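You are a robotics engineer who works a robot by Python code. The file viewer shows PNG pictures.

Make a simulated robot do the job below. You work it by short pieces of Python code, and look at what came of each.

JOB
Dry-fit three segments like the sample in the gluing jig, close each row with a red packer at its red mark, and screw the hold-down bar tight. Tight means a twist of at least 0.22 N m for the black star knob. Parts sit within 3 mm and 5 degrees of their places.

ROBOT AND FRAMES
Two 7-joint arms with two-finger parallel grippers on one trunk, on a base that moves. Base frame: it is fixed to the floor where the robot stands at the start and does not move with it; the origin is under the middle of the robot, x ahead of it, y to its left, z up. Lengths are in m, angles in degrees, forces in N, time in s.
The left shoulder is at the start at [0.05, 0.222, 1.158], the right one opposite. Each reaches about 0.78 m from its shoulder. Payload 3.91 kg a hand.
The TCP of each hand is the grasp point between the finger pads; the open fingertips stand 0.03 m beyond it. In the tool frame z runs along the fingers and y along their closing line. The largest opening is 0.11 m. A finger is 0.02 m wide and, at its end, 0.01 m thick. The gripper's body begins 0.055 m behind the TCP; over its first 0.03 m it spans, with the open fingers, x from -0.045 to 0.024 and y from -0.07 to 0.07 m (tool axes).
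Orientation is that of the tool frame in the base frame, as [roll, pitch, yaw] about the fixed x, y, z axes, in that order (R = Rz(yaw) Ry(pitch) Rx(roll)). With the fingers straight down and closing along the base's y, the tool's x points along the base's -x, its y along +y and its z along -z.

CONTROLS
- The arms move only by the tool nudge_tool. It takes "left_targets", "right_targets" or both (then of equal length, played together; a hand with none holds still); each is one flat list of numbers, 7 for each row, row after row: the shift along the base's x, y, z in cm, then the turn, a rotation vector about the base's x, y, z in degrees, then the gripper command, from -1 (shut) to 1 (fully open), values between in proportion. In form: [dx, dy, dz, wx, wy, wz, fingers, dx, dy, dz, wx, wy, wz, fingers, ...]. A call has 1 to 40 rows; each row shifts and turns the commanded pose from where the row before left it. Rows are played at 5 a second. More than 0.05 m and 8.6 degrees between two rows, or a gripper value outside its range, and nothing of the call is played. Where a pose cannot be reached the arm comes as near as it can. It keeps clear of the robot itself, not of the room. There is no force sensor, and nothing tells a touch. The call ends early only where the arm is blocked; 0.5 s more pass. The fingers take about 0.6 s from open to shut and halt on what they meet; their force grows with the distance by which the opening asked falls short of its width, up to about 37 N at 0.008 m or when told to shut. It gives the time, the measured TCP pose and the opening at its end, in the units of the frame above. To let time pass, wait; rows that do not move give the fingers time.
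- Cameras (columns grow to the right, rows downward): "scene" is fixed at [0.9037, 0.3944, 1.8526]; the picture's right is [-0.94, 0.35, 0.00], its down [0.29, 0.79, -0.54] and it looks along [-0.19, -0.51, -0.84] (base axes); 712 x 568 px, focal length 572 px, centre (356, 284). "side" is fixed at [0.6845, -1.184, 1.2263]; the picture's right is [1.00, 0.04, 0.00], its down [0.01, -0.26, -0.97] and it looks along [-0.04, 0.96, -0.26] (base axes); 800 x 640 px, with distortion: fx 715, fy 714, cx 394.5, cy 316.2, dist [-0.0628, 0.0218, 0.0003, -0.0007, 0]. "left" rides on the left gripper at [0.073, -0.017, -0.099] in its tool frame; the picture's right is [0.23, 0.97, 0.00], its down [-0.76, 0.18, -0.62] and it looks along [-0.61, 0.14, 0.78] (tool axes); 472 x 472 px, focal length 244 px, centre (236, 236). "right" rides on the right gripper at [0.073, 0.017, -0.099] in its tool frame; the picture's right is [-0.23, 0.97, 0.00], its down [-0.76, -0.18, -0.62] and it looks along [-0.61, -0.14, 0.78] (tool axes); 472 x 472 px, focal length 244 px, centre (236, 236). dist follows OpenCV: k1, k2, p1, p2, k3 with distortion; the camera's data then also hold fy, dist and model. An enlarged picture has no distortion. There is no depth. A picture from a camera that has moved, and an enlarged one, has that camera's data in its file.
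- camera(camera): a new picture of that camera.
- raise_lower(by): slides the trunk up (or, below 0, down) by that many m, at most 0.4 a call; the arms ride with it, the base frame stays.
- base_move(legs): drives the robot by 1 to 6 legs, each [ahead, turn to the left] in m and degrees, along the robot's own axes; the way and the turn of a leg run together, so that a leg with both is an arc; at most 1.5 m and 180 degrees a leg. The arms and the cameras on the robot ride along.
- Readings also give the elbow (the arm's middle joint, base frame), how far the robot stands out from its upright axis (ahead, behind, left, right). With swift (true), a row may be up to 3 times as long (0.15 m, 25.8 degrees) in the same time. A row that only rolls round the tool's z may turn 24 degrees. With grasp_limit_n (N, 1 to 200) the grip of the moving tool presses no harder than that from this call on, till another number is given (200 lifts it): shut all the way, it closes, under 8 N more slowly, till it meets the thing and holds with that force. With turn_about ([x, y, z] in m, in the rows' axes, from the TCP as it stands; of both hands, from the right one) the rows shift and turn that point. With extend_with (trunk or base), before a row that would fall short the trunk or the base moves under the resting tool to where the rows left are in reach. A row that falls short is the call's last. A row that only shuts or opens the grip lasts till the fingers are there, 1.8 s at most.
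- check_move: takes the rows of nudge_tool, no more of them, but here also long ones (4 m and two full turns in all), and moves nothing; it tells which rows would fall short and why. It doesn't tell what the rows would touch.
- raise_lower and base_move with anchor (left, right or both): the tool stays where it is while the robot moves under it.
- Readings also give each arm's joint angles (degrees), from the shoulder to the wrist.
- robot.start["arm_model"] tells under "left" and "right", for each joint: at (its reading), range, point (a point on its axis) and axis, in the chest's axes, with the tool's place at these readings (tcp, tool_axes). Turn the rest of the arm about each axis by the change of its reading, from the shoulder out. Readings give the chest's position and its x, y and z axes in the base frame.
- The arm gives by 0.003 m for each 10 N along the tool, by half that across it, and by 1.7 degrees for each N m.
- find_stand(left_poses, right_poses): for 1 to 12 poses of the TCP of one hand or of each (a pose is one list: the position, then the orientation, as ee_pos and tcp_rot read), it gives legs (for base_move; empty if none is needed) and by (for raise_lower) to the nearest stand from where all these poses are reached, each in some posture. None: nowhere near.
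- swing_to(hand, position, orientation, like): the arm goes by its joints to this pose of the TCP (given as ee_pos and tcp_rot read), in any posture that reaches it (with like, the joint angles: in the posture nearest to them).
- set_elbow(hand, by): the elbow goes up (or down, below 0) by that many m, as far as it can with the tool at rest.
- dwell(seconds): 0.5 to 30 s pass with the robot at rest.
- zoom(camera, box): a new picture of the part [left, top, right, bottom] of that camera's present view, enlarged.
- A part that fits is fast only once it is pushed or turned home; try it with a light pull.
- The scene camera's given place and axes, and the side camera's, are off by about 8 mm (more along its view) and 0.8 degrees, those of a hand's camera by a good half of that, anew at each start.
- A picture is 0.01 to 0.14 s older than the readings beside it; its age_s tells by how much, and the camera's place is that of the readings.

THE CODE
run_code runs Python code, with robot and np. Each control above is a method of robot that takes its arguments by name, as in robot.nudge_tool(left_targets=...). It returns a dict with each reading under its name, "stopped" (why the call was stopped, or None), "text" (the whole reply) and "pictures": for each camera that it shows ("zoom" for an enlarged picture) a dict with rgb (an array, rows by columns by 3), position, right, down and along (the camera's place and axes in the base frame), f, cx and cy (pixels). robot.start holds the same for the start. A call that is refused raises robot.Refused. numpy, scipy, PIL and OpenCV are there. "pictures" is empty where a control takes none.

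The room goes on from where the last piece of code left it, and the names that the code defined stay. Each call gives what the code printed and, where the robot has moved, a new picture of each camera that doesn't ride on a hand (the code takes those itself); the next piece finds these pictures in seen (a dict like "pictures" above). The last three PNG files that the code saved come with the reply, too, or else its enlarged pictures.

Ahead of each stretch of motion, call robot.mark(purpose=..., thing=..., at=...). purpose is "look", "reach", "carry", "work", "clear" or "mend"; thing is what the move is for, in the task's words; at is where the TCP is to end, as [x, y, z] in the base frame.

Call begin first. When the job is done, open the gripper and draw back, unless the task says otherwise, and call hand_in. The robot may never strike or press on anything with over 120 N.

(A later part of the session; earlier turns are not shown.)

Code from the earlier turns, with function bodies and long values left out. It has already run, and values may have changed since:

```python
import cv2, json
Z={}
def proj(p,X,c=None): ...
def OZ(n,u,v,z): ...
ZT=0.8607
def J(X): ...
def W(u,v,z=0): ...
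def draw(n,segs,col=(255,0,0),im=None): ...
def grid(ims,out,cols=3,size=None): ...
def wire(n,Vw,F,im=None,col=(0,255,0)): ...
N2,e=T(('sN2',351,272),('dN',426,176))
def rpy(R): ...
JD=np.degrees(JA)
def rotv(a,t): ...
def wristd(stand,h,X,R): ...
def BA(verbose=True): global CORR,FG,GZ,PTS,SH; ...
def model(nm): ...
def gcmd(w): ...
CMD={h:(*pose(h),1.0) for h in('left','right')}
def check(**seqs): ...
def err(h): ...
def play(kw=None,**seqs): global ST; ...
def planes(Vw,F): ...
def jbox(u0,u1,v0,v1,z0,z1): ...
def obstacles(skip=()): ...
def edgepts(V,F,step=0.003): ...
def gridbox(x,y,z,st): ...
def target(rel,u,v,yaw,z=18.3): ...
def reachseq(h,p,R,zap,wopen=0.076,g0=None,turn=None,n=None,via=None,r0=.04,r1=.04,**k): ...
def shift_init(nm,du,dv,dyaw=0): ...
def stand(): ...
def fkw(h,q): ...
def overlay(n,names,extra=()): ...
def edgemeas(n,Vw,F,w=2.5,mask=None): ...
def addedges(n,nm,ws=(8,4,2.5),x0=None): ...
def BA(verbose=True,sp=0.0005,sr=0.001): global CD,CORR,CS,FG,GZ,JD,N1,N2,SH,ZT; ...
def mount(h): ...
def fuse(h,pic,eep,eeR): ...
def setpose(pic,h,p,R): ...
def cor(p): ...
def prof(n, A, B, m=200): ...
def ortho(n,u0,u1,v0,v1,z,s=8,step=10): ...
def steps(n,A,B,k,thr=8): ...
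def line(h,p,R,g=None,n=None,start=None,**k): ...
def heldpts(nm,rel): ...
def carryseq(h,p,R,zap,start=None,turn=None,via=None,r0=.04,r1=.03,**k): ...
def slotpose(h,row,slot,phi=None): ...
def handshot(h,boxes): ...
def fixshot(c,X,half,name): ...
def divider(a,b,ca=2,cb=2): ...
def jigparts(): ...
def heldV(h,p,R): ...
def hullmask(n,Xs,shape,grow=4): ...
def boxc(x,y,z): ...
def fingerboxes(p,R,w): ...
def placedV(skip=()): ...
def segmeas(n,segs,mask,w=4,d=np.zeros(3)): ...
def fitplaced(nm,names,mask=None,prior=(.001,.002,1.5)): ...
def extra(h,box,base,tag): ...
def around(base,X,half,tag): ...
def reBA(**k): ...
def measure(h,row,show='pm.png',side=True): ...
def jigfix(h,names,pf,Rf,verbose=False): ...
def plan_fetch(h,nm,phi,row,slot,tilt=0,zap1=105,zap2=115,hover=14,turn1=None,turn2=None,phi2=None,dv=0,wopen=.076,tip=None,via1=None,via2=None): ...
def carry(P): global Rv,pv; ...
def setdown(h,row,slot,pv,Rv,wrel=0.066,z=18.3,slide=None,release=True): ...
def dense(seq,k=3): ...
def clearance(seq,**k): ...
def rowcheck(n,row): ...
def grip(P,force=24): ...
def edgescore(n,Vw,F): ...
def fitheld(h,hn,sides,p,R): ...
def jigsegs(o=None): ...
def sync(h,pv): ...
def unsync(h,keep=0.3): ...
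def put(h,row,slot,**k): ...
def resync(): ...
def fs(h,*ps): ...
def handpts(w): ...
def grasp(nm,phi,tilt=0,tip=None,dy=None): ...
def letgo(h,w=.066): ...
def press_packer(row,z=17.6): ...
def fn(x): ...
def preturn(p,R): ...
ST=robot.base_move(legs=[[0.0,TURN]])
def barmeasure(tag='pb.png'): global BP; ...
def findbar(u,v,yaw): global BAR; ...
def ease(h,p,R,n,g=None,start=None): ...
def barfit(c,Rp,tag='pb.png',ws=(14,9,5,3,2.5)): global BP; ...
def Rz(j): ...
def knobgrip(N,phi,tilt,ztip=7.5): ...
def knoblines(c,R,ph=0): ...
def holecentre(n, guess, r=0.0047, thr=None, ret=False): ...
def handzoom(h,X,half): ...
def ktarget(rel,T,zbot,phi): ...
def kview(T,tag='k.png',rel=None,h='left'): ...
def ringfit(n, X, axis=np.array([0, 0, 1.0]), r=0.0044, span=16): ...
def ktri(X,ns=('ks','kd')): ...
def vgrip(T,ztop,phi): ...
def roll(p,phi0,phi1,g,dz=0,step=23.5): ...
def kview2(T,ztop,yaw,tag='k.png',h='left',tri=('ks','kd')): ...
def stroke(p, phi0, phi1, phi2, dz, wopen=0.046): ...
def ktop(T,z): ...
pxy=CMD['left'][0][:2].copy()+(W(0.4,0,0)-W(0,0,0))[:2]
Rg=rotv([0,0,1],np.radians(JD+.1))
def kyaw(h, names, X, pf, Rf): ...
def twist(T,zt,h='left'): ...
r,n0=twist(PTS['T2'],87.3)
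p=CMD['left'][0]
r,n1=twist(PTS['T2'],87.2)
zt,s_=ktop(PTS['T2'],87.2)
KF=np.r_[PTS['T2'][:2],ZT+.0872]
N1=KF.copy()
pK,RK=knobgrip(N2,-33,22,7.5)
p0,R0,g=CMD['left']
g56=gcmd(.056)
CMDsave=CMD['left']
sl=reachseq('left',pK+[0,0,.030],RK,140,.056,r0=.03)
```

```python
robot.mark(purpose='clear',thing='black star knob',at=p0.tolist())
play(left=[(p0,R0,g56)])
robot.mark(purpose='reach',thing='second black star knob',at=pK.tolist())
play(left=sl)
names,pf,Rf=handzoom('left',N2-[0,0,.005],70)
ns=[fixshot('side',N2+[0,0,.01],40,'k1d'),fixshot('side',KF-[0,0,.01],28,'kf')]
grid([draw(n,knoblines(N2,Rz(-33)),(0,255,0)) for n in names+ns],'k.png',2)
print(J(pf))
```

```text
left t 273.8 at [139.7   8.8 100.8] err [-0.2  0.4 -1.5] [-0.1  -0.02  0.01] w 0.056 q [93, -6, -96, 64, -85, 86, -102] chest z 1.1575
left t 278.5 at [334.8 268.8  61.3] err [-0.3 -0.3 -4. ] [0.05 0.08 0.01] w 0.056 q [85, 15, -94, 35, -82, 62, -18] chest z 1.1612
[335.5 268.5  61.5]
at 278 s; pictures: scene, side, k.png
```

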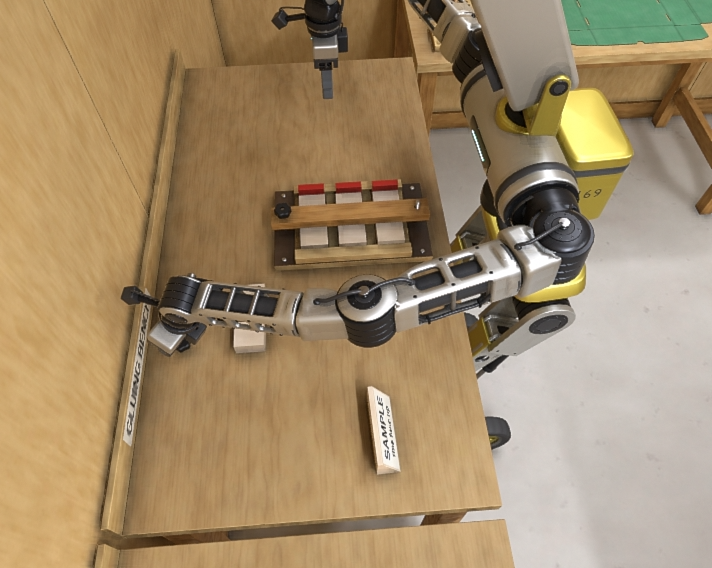

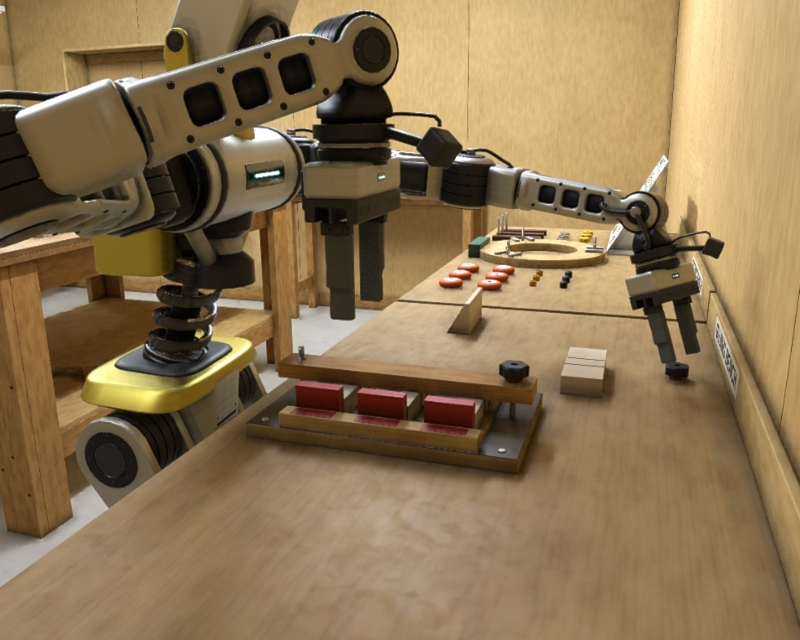

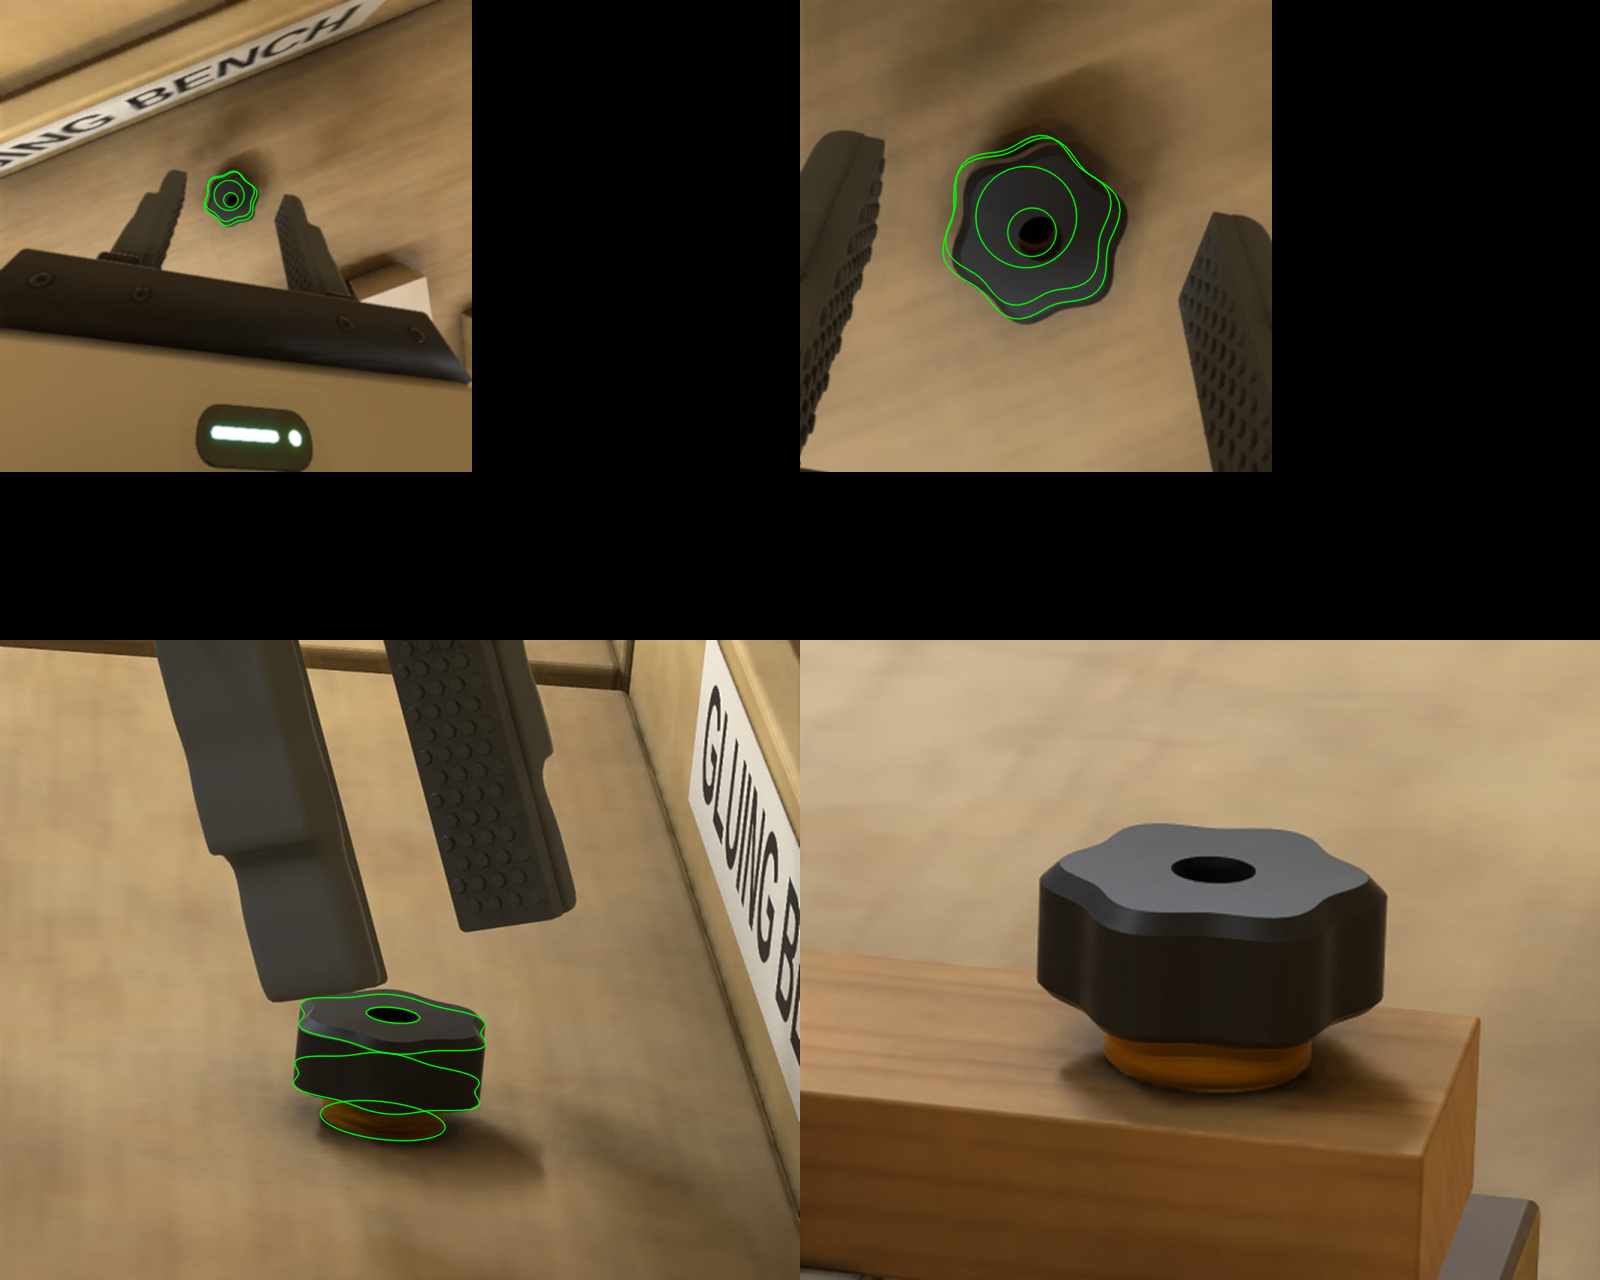

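```python
p0,R0,g=CMD['left'];CMD['left']=(np.r_[p0[:2],pf[2]],R0,g)
pK2=pK+(W(-1.0,0.0,0.8)-W(0,0,0))
play(left=ease('left',pK2,RK,3)+[(pK2,RK,-1)])
names,pf,Rf=handzoom('left',N2-[0,0,.005],70)
ns=[fixshot('side',N2+[0,0,.0],40,'k1d')]
grid([draw(n,knoblines(N2,Rz(-33)),(0,255,0)) for n in names[1:]+ns]+[Z[n]['rgb'] for n in names[1:]+ns],'k.png',2)
print(J(pf));print(ST['text'])
```

```text
left t 280.6 at [335.6 266.9  37.6] err [ 1.5 -2.1  1.5] [0.05 0.08 0.01] w 0.0351 q [82, 14, -94, 33, -82, 60, -20] chest z 1.1612
[334.9 267.5  37.9]
t: 280.6
left_ee_pos: [1.048, -0.177, 0.8963]
left_tcp_rot: [180.0, -21.9, -48.9]
left_gripper_width: 0.0351
left_joint angles: [82.4, 13.9, -94.3, 32.9, -81.7, 59.6, -19.6]
left_elbow: [0.7486, 0.0122, 1.1204]
right_ee_pos: [0.6221, -0.5607, 1.0922]
right_tcp_rot: [-179.8, 0.1, -16.0]
right_gripper_width: 0.0601
right_joint angles: [107.2, 74.0, -84.0, 119.8, -74.0, 107.0, 51.8]
right_elbow: [0.3906, -0.7068, 1.1949]
left joints allow a turn about the tool's z of: [150.0, -190.0]
trunk travel left (down, up): [-0.401, 0.081]
robot x, y, heading: [0.3572, -0.1823, -12.7]
stands out: [0.727, 0.293, 0.333, 0.566]
chest position: [0.3547, -0.183, 1.1612]
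chest axes: [[0.9759, -0.2183, 0.0], [0.2183, 0.9759, 0.0], [0.0, 0.0, 1.0]]
at 281 s; pictures: scene, side, k.png
```

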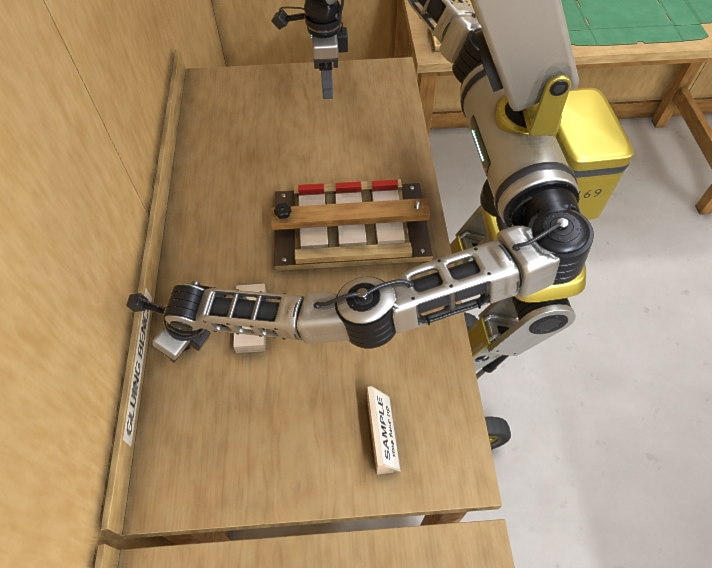

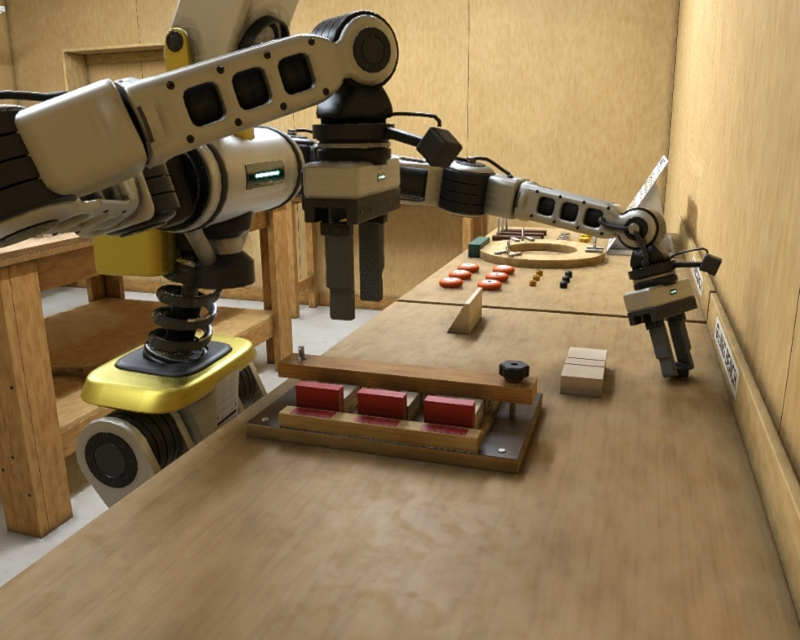

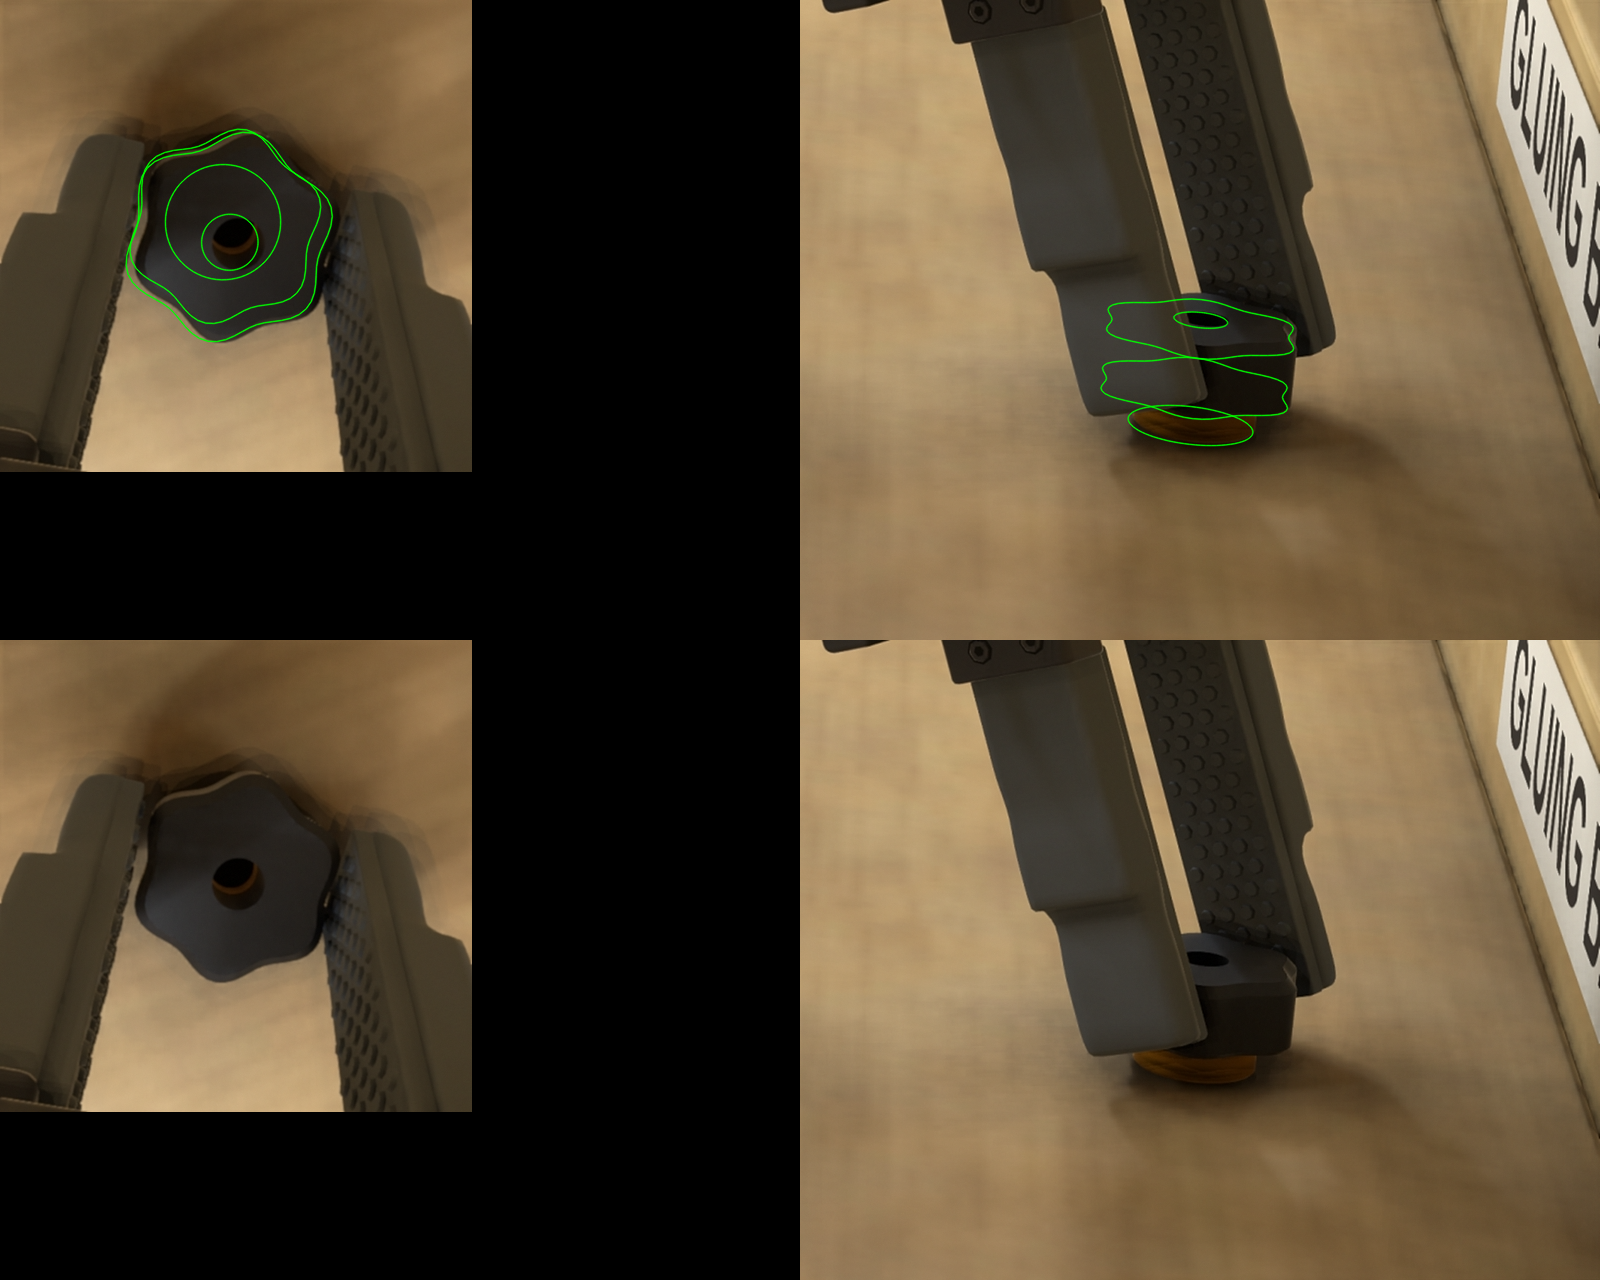

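```python
X=OZ(names[1],237.5,244,N2[2]);print(J(X))
relK2=(Rf.T@(X-pf),Rf.T@Rz(-33));print(relK2[0]*1000)
hd=np.radians(ST['robot x, y, heading'][2]);FW=np.array([np.cos(hd),np.sin(hd),0]);DB=.09
Tv=PTS['T1']+FW*DB
kp=np.array([relK2[0]+relK2[1]@[.018*np.cos(a),.018*np.sin(a),z] for a in np.arange(0,6.28,.5) for z in(0,-.021)])
for PH in(50,60,70):
    pH,RH=ktarget(relK2,Tv,106,PH)
    seq=carryseq('left',pH,RH,150,v=.04,r1=.001)
    p1,R1=ktarget(relK2,Tv,71,PH);p2,R2=vgrip(Tv,92.3,PH)
    more=ease('left',p1,R1,2,start=seq[-1]);more+=ease('left',p2,R2,4,start=more[-1]);more+=roll(p2,PH,PH-300,-1)
    print(PH,len(seq),len(more),clearance(seq,skip=('N2',),held=kp,w=.035,top=3),wristd(stand(),'left',pH,RH)[0])
    print(check(left=seq+more))
```

```text
[341.5 263.2  21. ]
[ 1.0498  0.0236 18.6398]
50 17 19 [('hand', 'wall', 15.3, '1/49'), ('hand', 'rail', 37.7, '1/49'), ('load', 'bar', 39.8, '49/49')] 0.39308735068314016
every row is in reach
60 17 19 [('hand', 'wall', 15.3, '1/49'), ('hand', 'rail', 37.7, '1/49'), ('load', 'bar', 39.8, '49/49')] 0.40549295328981794
every row is in reach
70 18 19 [('hand', 'wall', 15.3, '1/52'), ('hand', 'rail', 37.7, '1/52'), ('load', 'bar', 39.8, '52/52')] 0.416818821952356
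every row is in reach
at 281 s; pictures: scene, side
```

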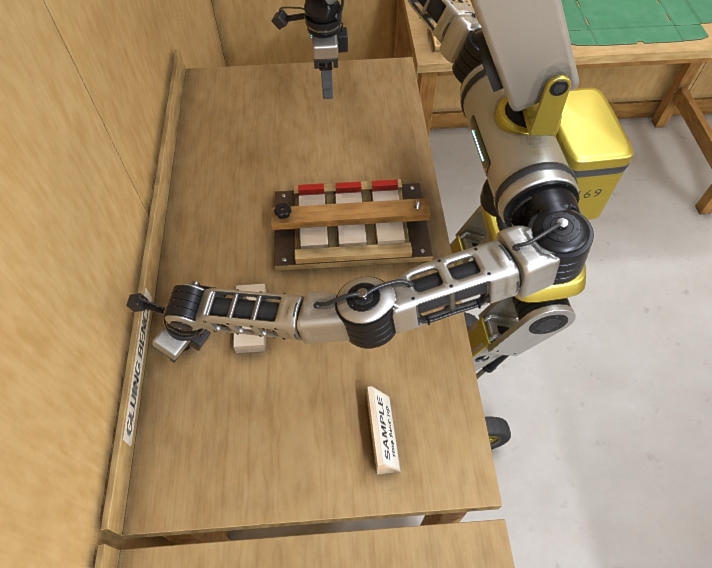

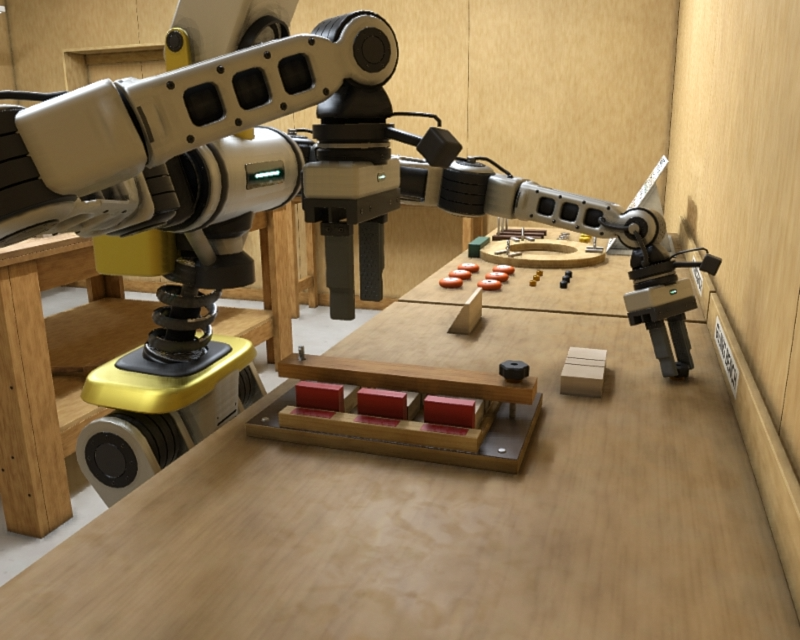

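```python
PH=58
pH,RH=ktarget(relK2,Tv,108,PH)
seq=carryseq('left',pH,RH,146,v=.04,r1=.001)
print([np.round(J(a)).tolist() for a,b,c in seq])
robot.mark(purpose='carry',thing='second black star knob',at=ktarget(relK2,PTS['T1'],71.3,PH)[0].tolist())
play(left=seq)
assert ST['left_gripper_width']>.03
c0=np.array(ST['robot x, y, heading'])
ST=robot.base_move(legs=[[-DB,0]]);print(ST['text'])
resync()
relK=relK2
names,pf,Rf=kview(PTS['T1'])
```

```text
[[334.0, 269.0, 54.0], [334.0, 269.0, 84.0], [331.0, 267.0, 122.0], [305.0, 249.0, 142.0], [274.0, 228.0, 146.0], [242.0, 207.0, 146.0], [210.0, 185.0, 146.0], [179.0, 164.0, 146.0], [147.0, 143.0, 146.0], [116.0, 121.0, 146.0], [84.0, 100.0, 146.0], [53.0, 79.0, 146.0], [21.0, 57.0, 146.0], [-7.0, 38.0, 146.0], [-29.0, 23.0, 146.0], [-45.0, 13.0, 146.0], [-55.0, 6.0, 146.0]]
left t 284.4 at [-54.9   4.8 149.4] err [-0.3 -1.4  3.5] [0.21 0.01 0.13] w 0.0349 q [110, -15, -97, 100, -78, 97, 167] chest z 1.1578
t: 285.8
left_ee_pos: [0.513, -0.3025, 1.0088]
left_tcp_rot: [-180.0, -22.1, 42.3]
left_gripper_width: 0.0349
left_joint angles: [110.0, -15.1, -96.8, 100.4, -77.5, 96.6, 167.2]
left_elbow: [0.6067, -0.1095, 1.2521]
right_ee_pos: [0.5346, -0.5405, 1.0937]
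right_tcp_rot: [-179.8, 0.0, -15.9]
right_gripper_width: 0.0601
right_joint angles: [107.6, 73.8, -83.7, 119.5, -73.7, 107.4, 51.8]
right_elbow: [0.3018, -0.6857, 1.1899]
trunk travel left (down, up): [-0.4, 0.082]
robot x, y, heading: [0.2707, -0.1689, -12.6]
stands out: [0.441, 0.293, 0.293, 0.566]
chest position: [0.2678, -0.1631, 1.1589]
chest axes: [[0.9763, -0.2165, 0.0003], [0.2165, 0.9763, 0.0], [-0.0003, 0.0001, 1.0]]
left [-143.3    0.4  150.3]
right [ -58.  -223.2  234.6]
hand [-143.3    0.4  150.3] knob bottom [-139.     7.3  112.4] lean [-0.1 -0.2] stud [-140.3    7.9   83.8]
at 286 s; pictures: scene, side, k.png
```

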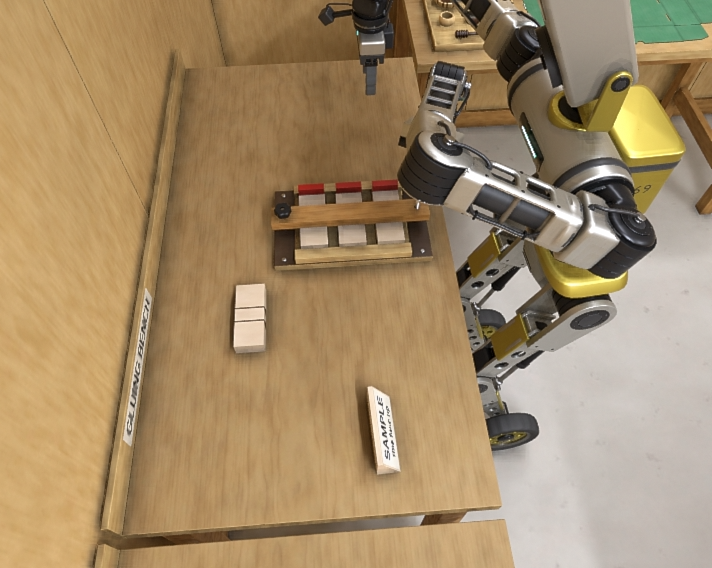

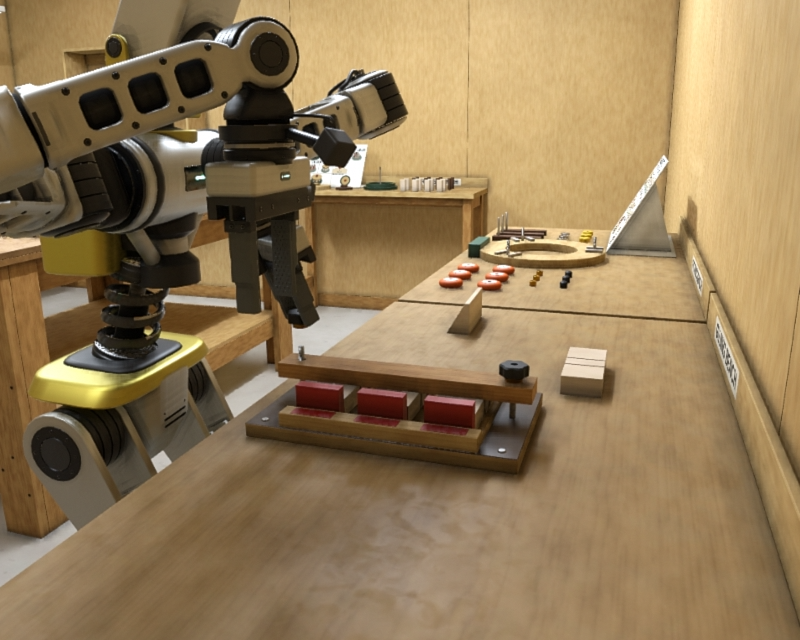

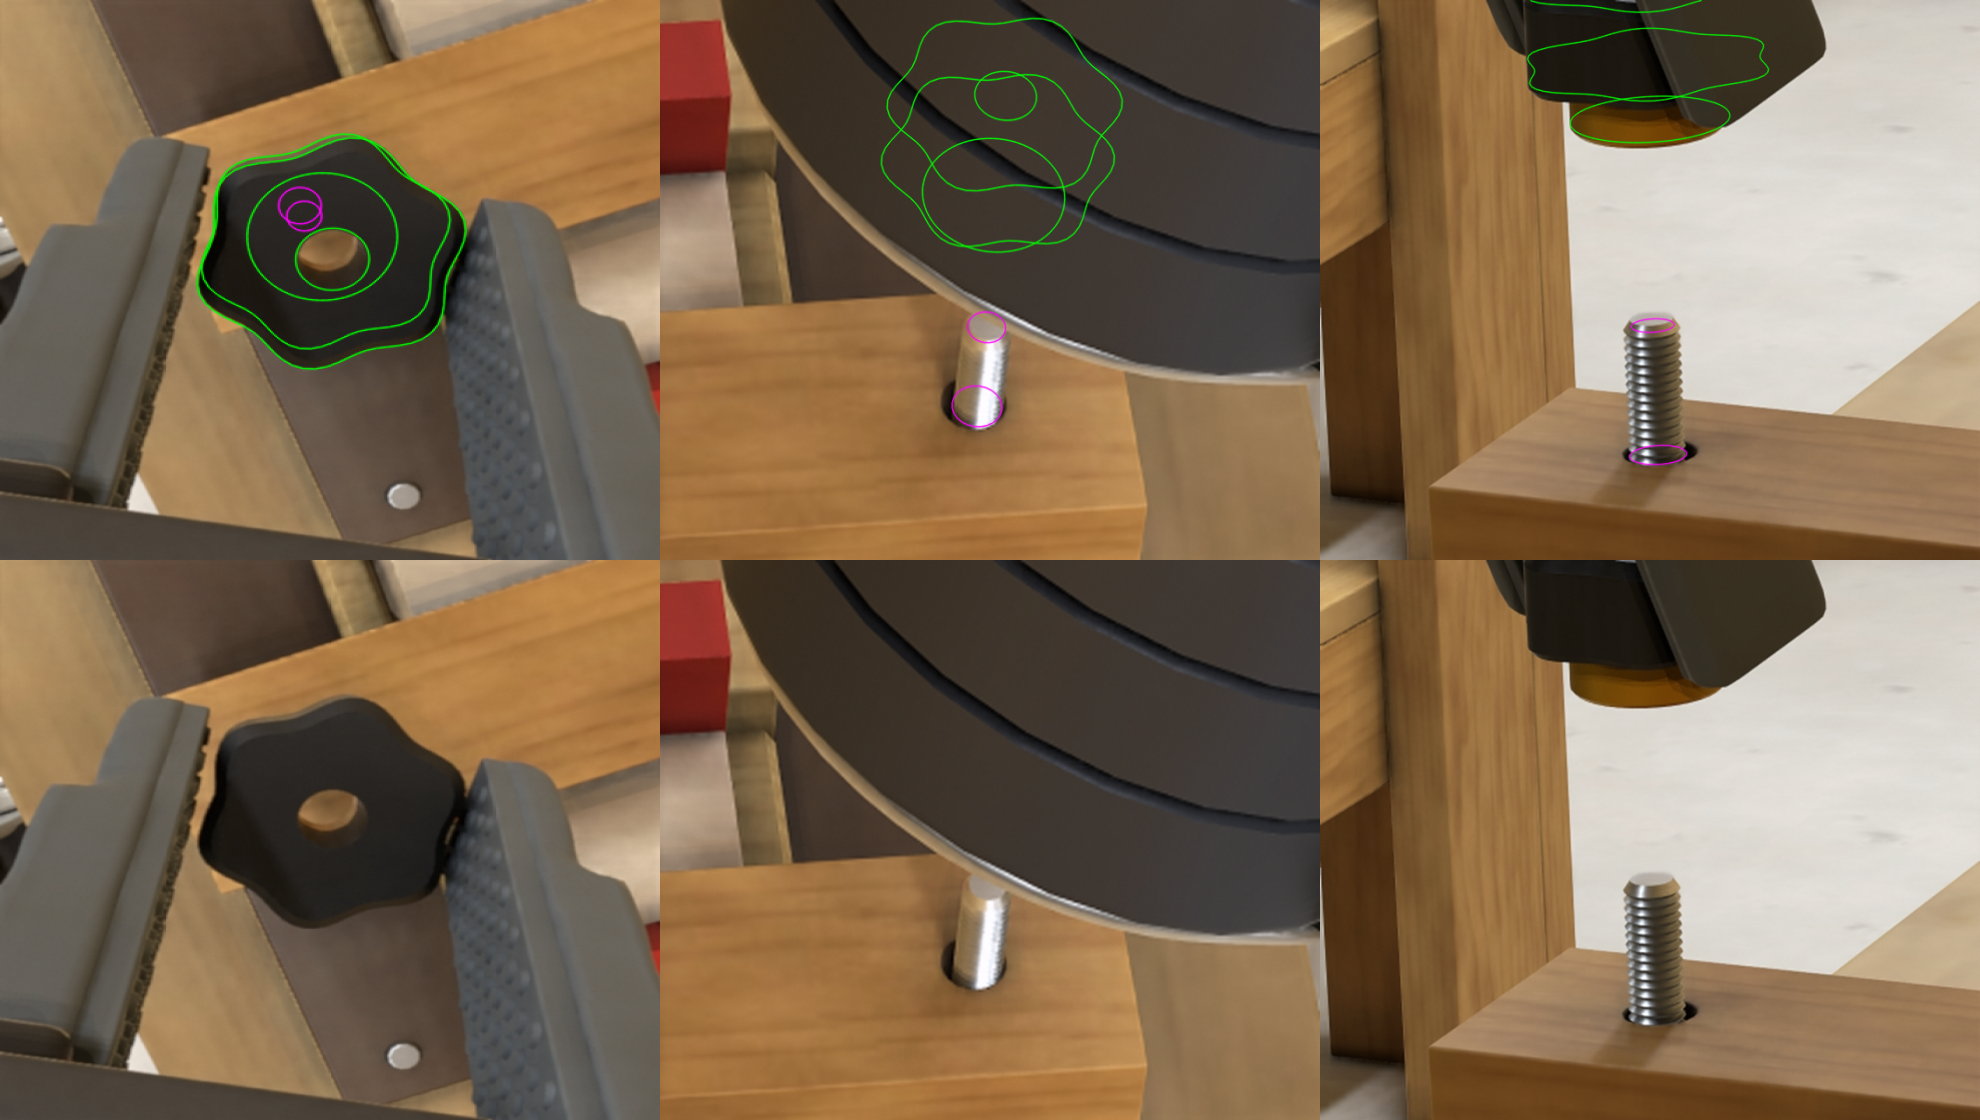

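```python
p1,R1=ktarget(relK,PTS['T1'],88.8,PH-4)
p1=p1+W(0.3,0,0)-W(0,0,0)
play(left=ease('left',p1,R1,4))
names,pf,Rf=kview(PTS['T1'])
nr,pfr,Rfr=handzoom('right',PTS['T1']+[0,0,.005],40)
def barwire(n):
    V,F=model('H');c2,R2=BP;return wire(n,V@R2.T+c2,F)
X=pf+Rf@relK[0]
a=np.linspace(0,2*np.pi,25);P=PTS['T1']+np.c_[.003*np.cos(a),.003*np.sin(a),0*a]
grid([barwire(names[0]),barwire(names[1]),barwire(nr[0]),draw(nr[1],knoblines(X,Rf@relK[1])+list(zip(P[:-1],P[1:])),(0,255,0),barwire(nr[1])),Z[nr[1]]['rgb']],'k2.png',3,(640,640))
```

```text
left t 287.0 at [-145.3    1.2  124.9] err [-0.7 -0.2 -1.8] [0.34 0.01 0.17] w 0.0349 q [108, -16, -100, 102, -81, 94, 166] chest z 1.1589
hand [-144.8    1.6  124.4] knob bottom [-140.1    8.2   86.6] lean [-0.  -0.3] stud [-140.3    7.9   83.8]
at 287 s; pictures: scene, side, k.png, k2.png
```

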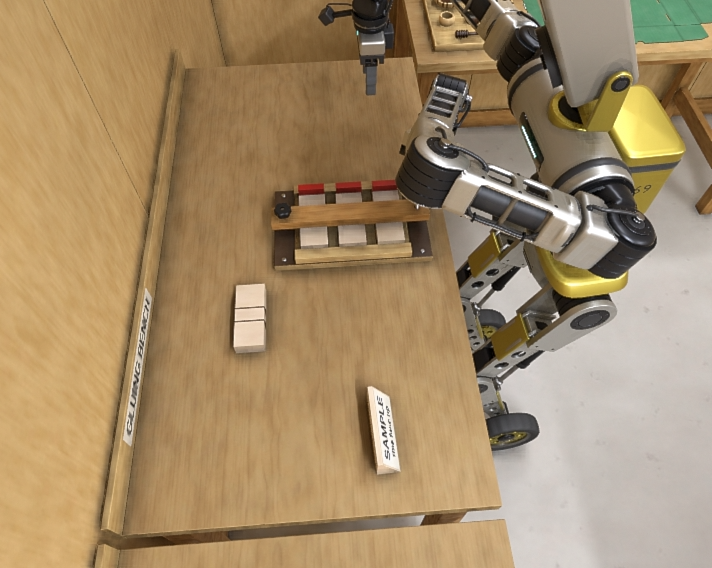

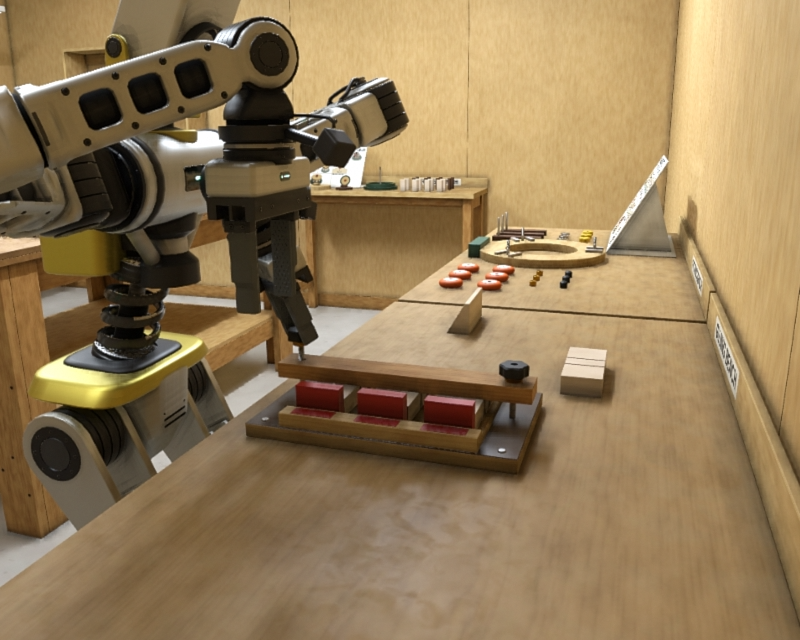

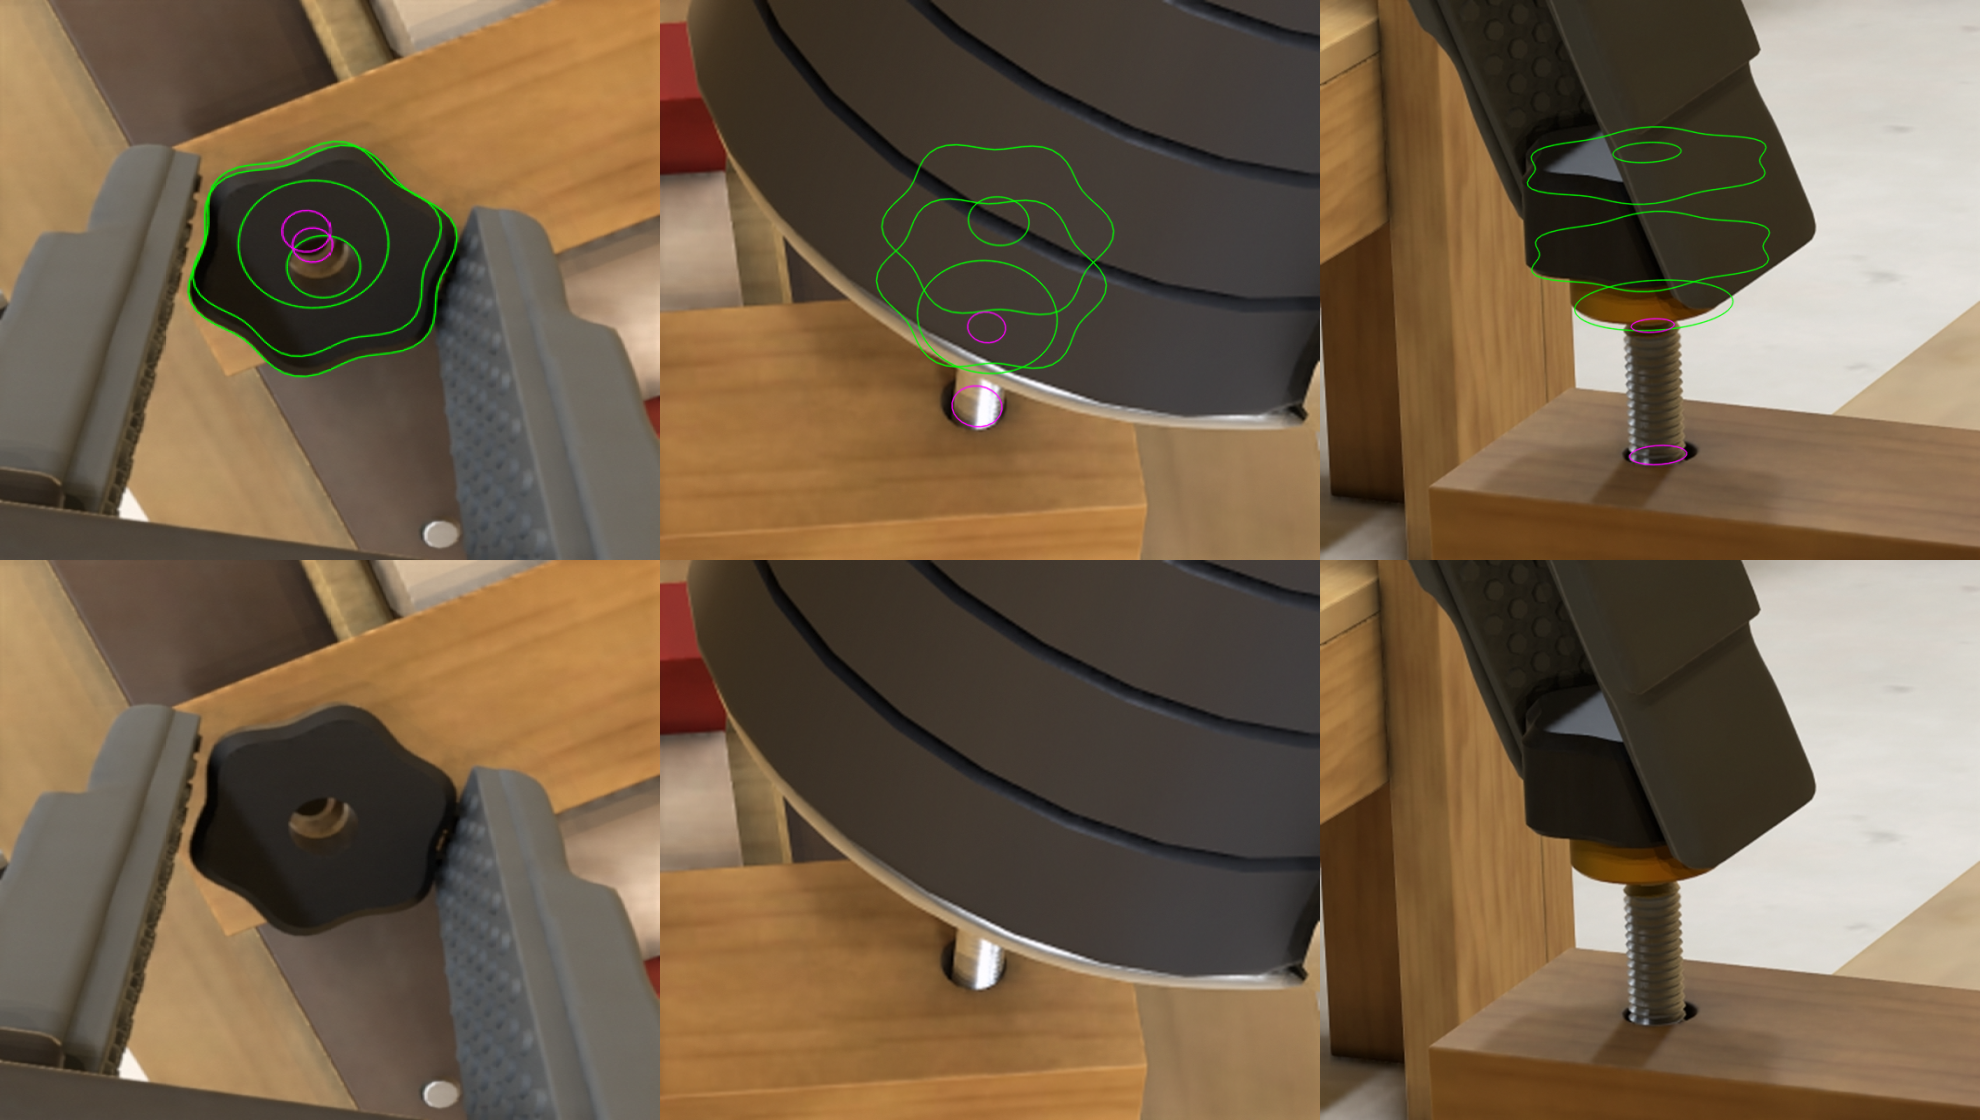

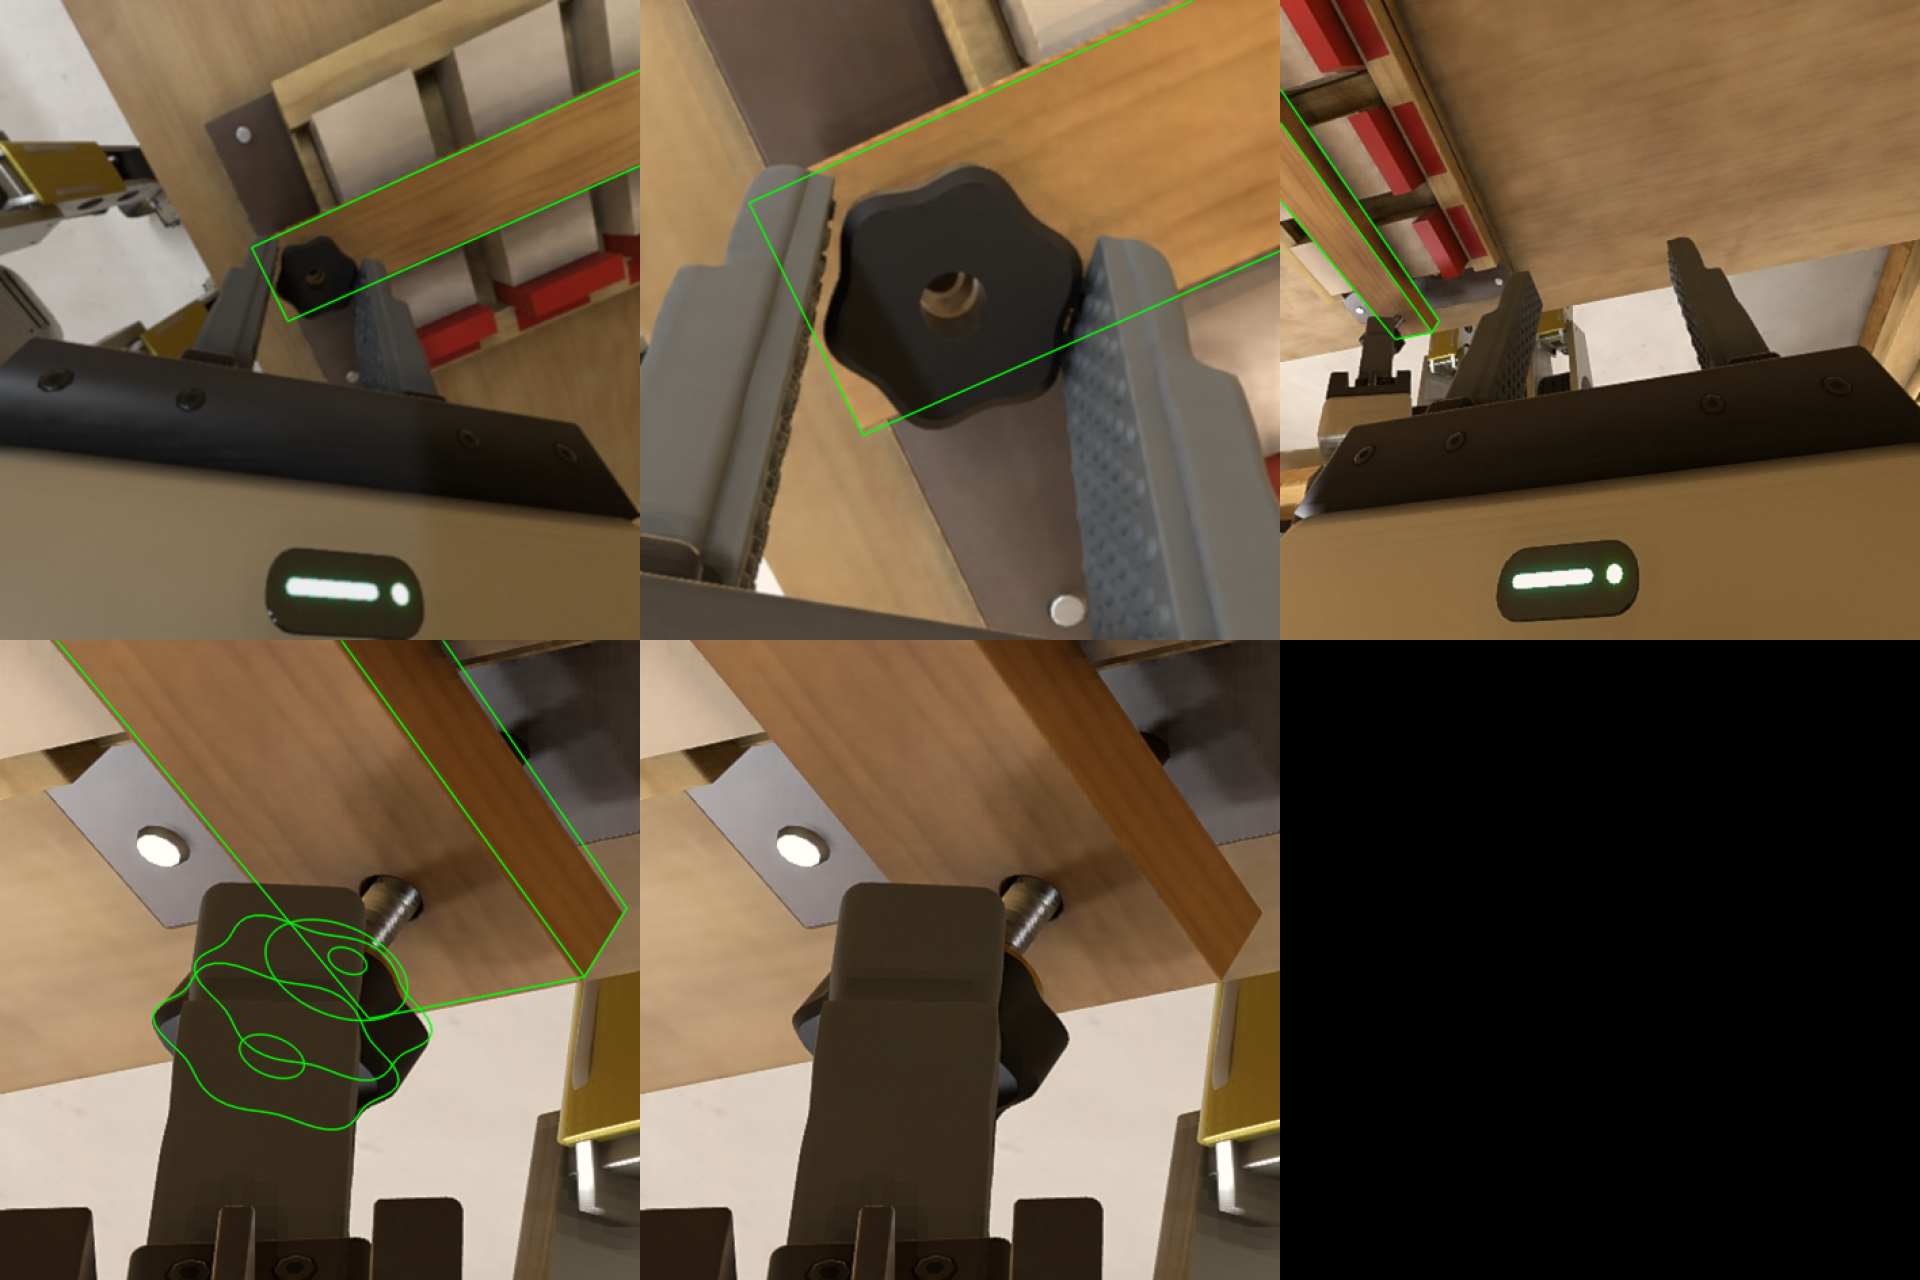

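```python
p0,R0,g=CMD['left']
z0=J(ST['left_ee_pos'])[2]
d=W(0.3,0,-7.5)-W(0,0,0)
play(left=ease('left',p0+d,R0,3))
z1=J(ST['left_ee_pos'])[2];print(z0,z1)
names,pf,Rf=kview(PTS['T1'])
if z0-z1>5.8:
    play(left=ease('left',p0+d+[0,0,-.0098],R0,4))
    names,pf,Rf=kview(PTS['T1'],'k2.png')
```

```text
left t 287.9 at [-144.7    0.6  118.4] err [-0.3 -0.9 -0.8] [0.34 0.01 0.17] w 0.0349 q [107, -16, -101, 102, -82, 93, 166] chest z 1.1589
124.9 118.4
hand [-144.3    1.1  118.1] knob bottom [-139.6    7.7   80.2] lean [-0.1 -0.3] stud [-140.3    7.9   83.8]
left t 288.9 at [-144.6    0.4  109.9] err [-0.2 -1.1  0.5] [0.48 0.03 0.3 ] w 0.0351 q [107, -16, -102, 102, -82, 92, 166] chest z 1.159
hand [-144.4    1.6  110.1] knob bottom [-139.7    8.4   72.3] lean [-0.2 -0.5] stud [-140.3    7.9   83.8]
at 289 s; pictures: scene, side, k.png, k2.png
```

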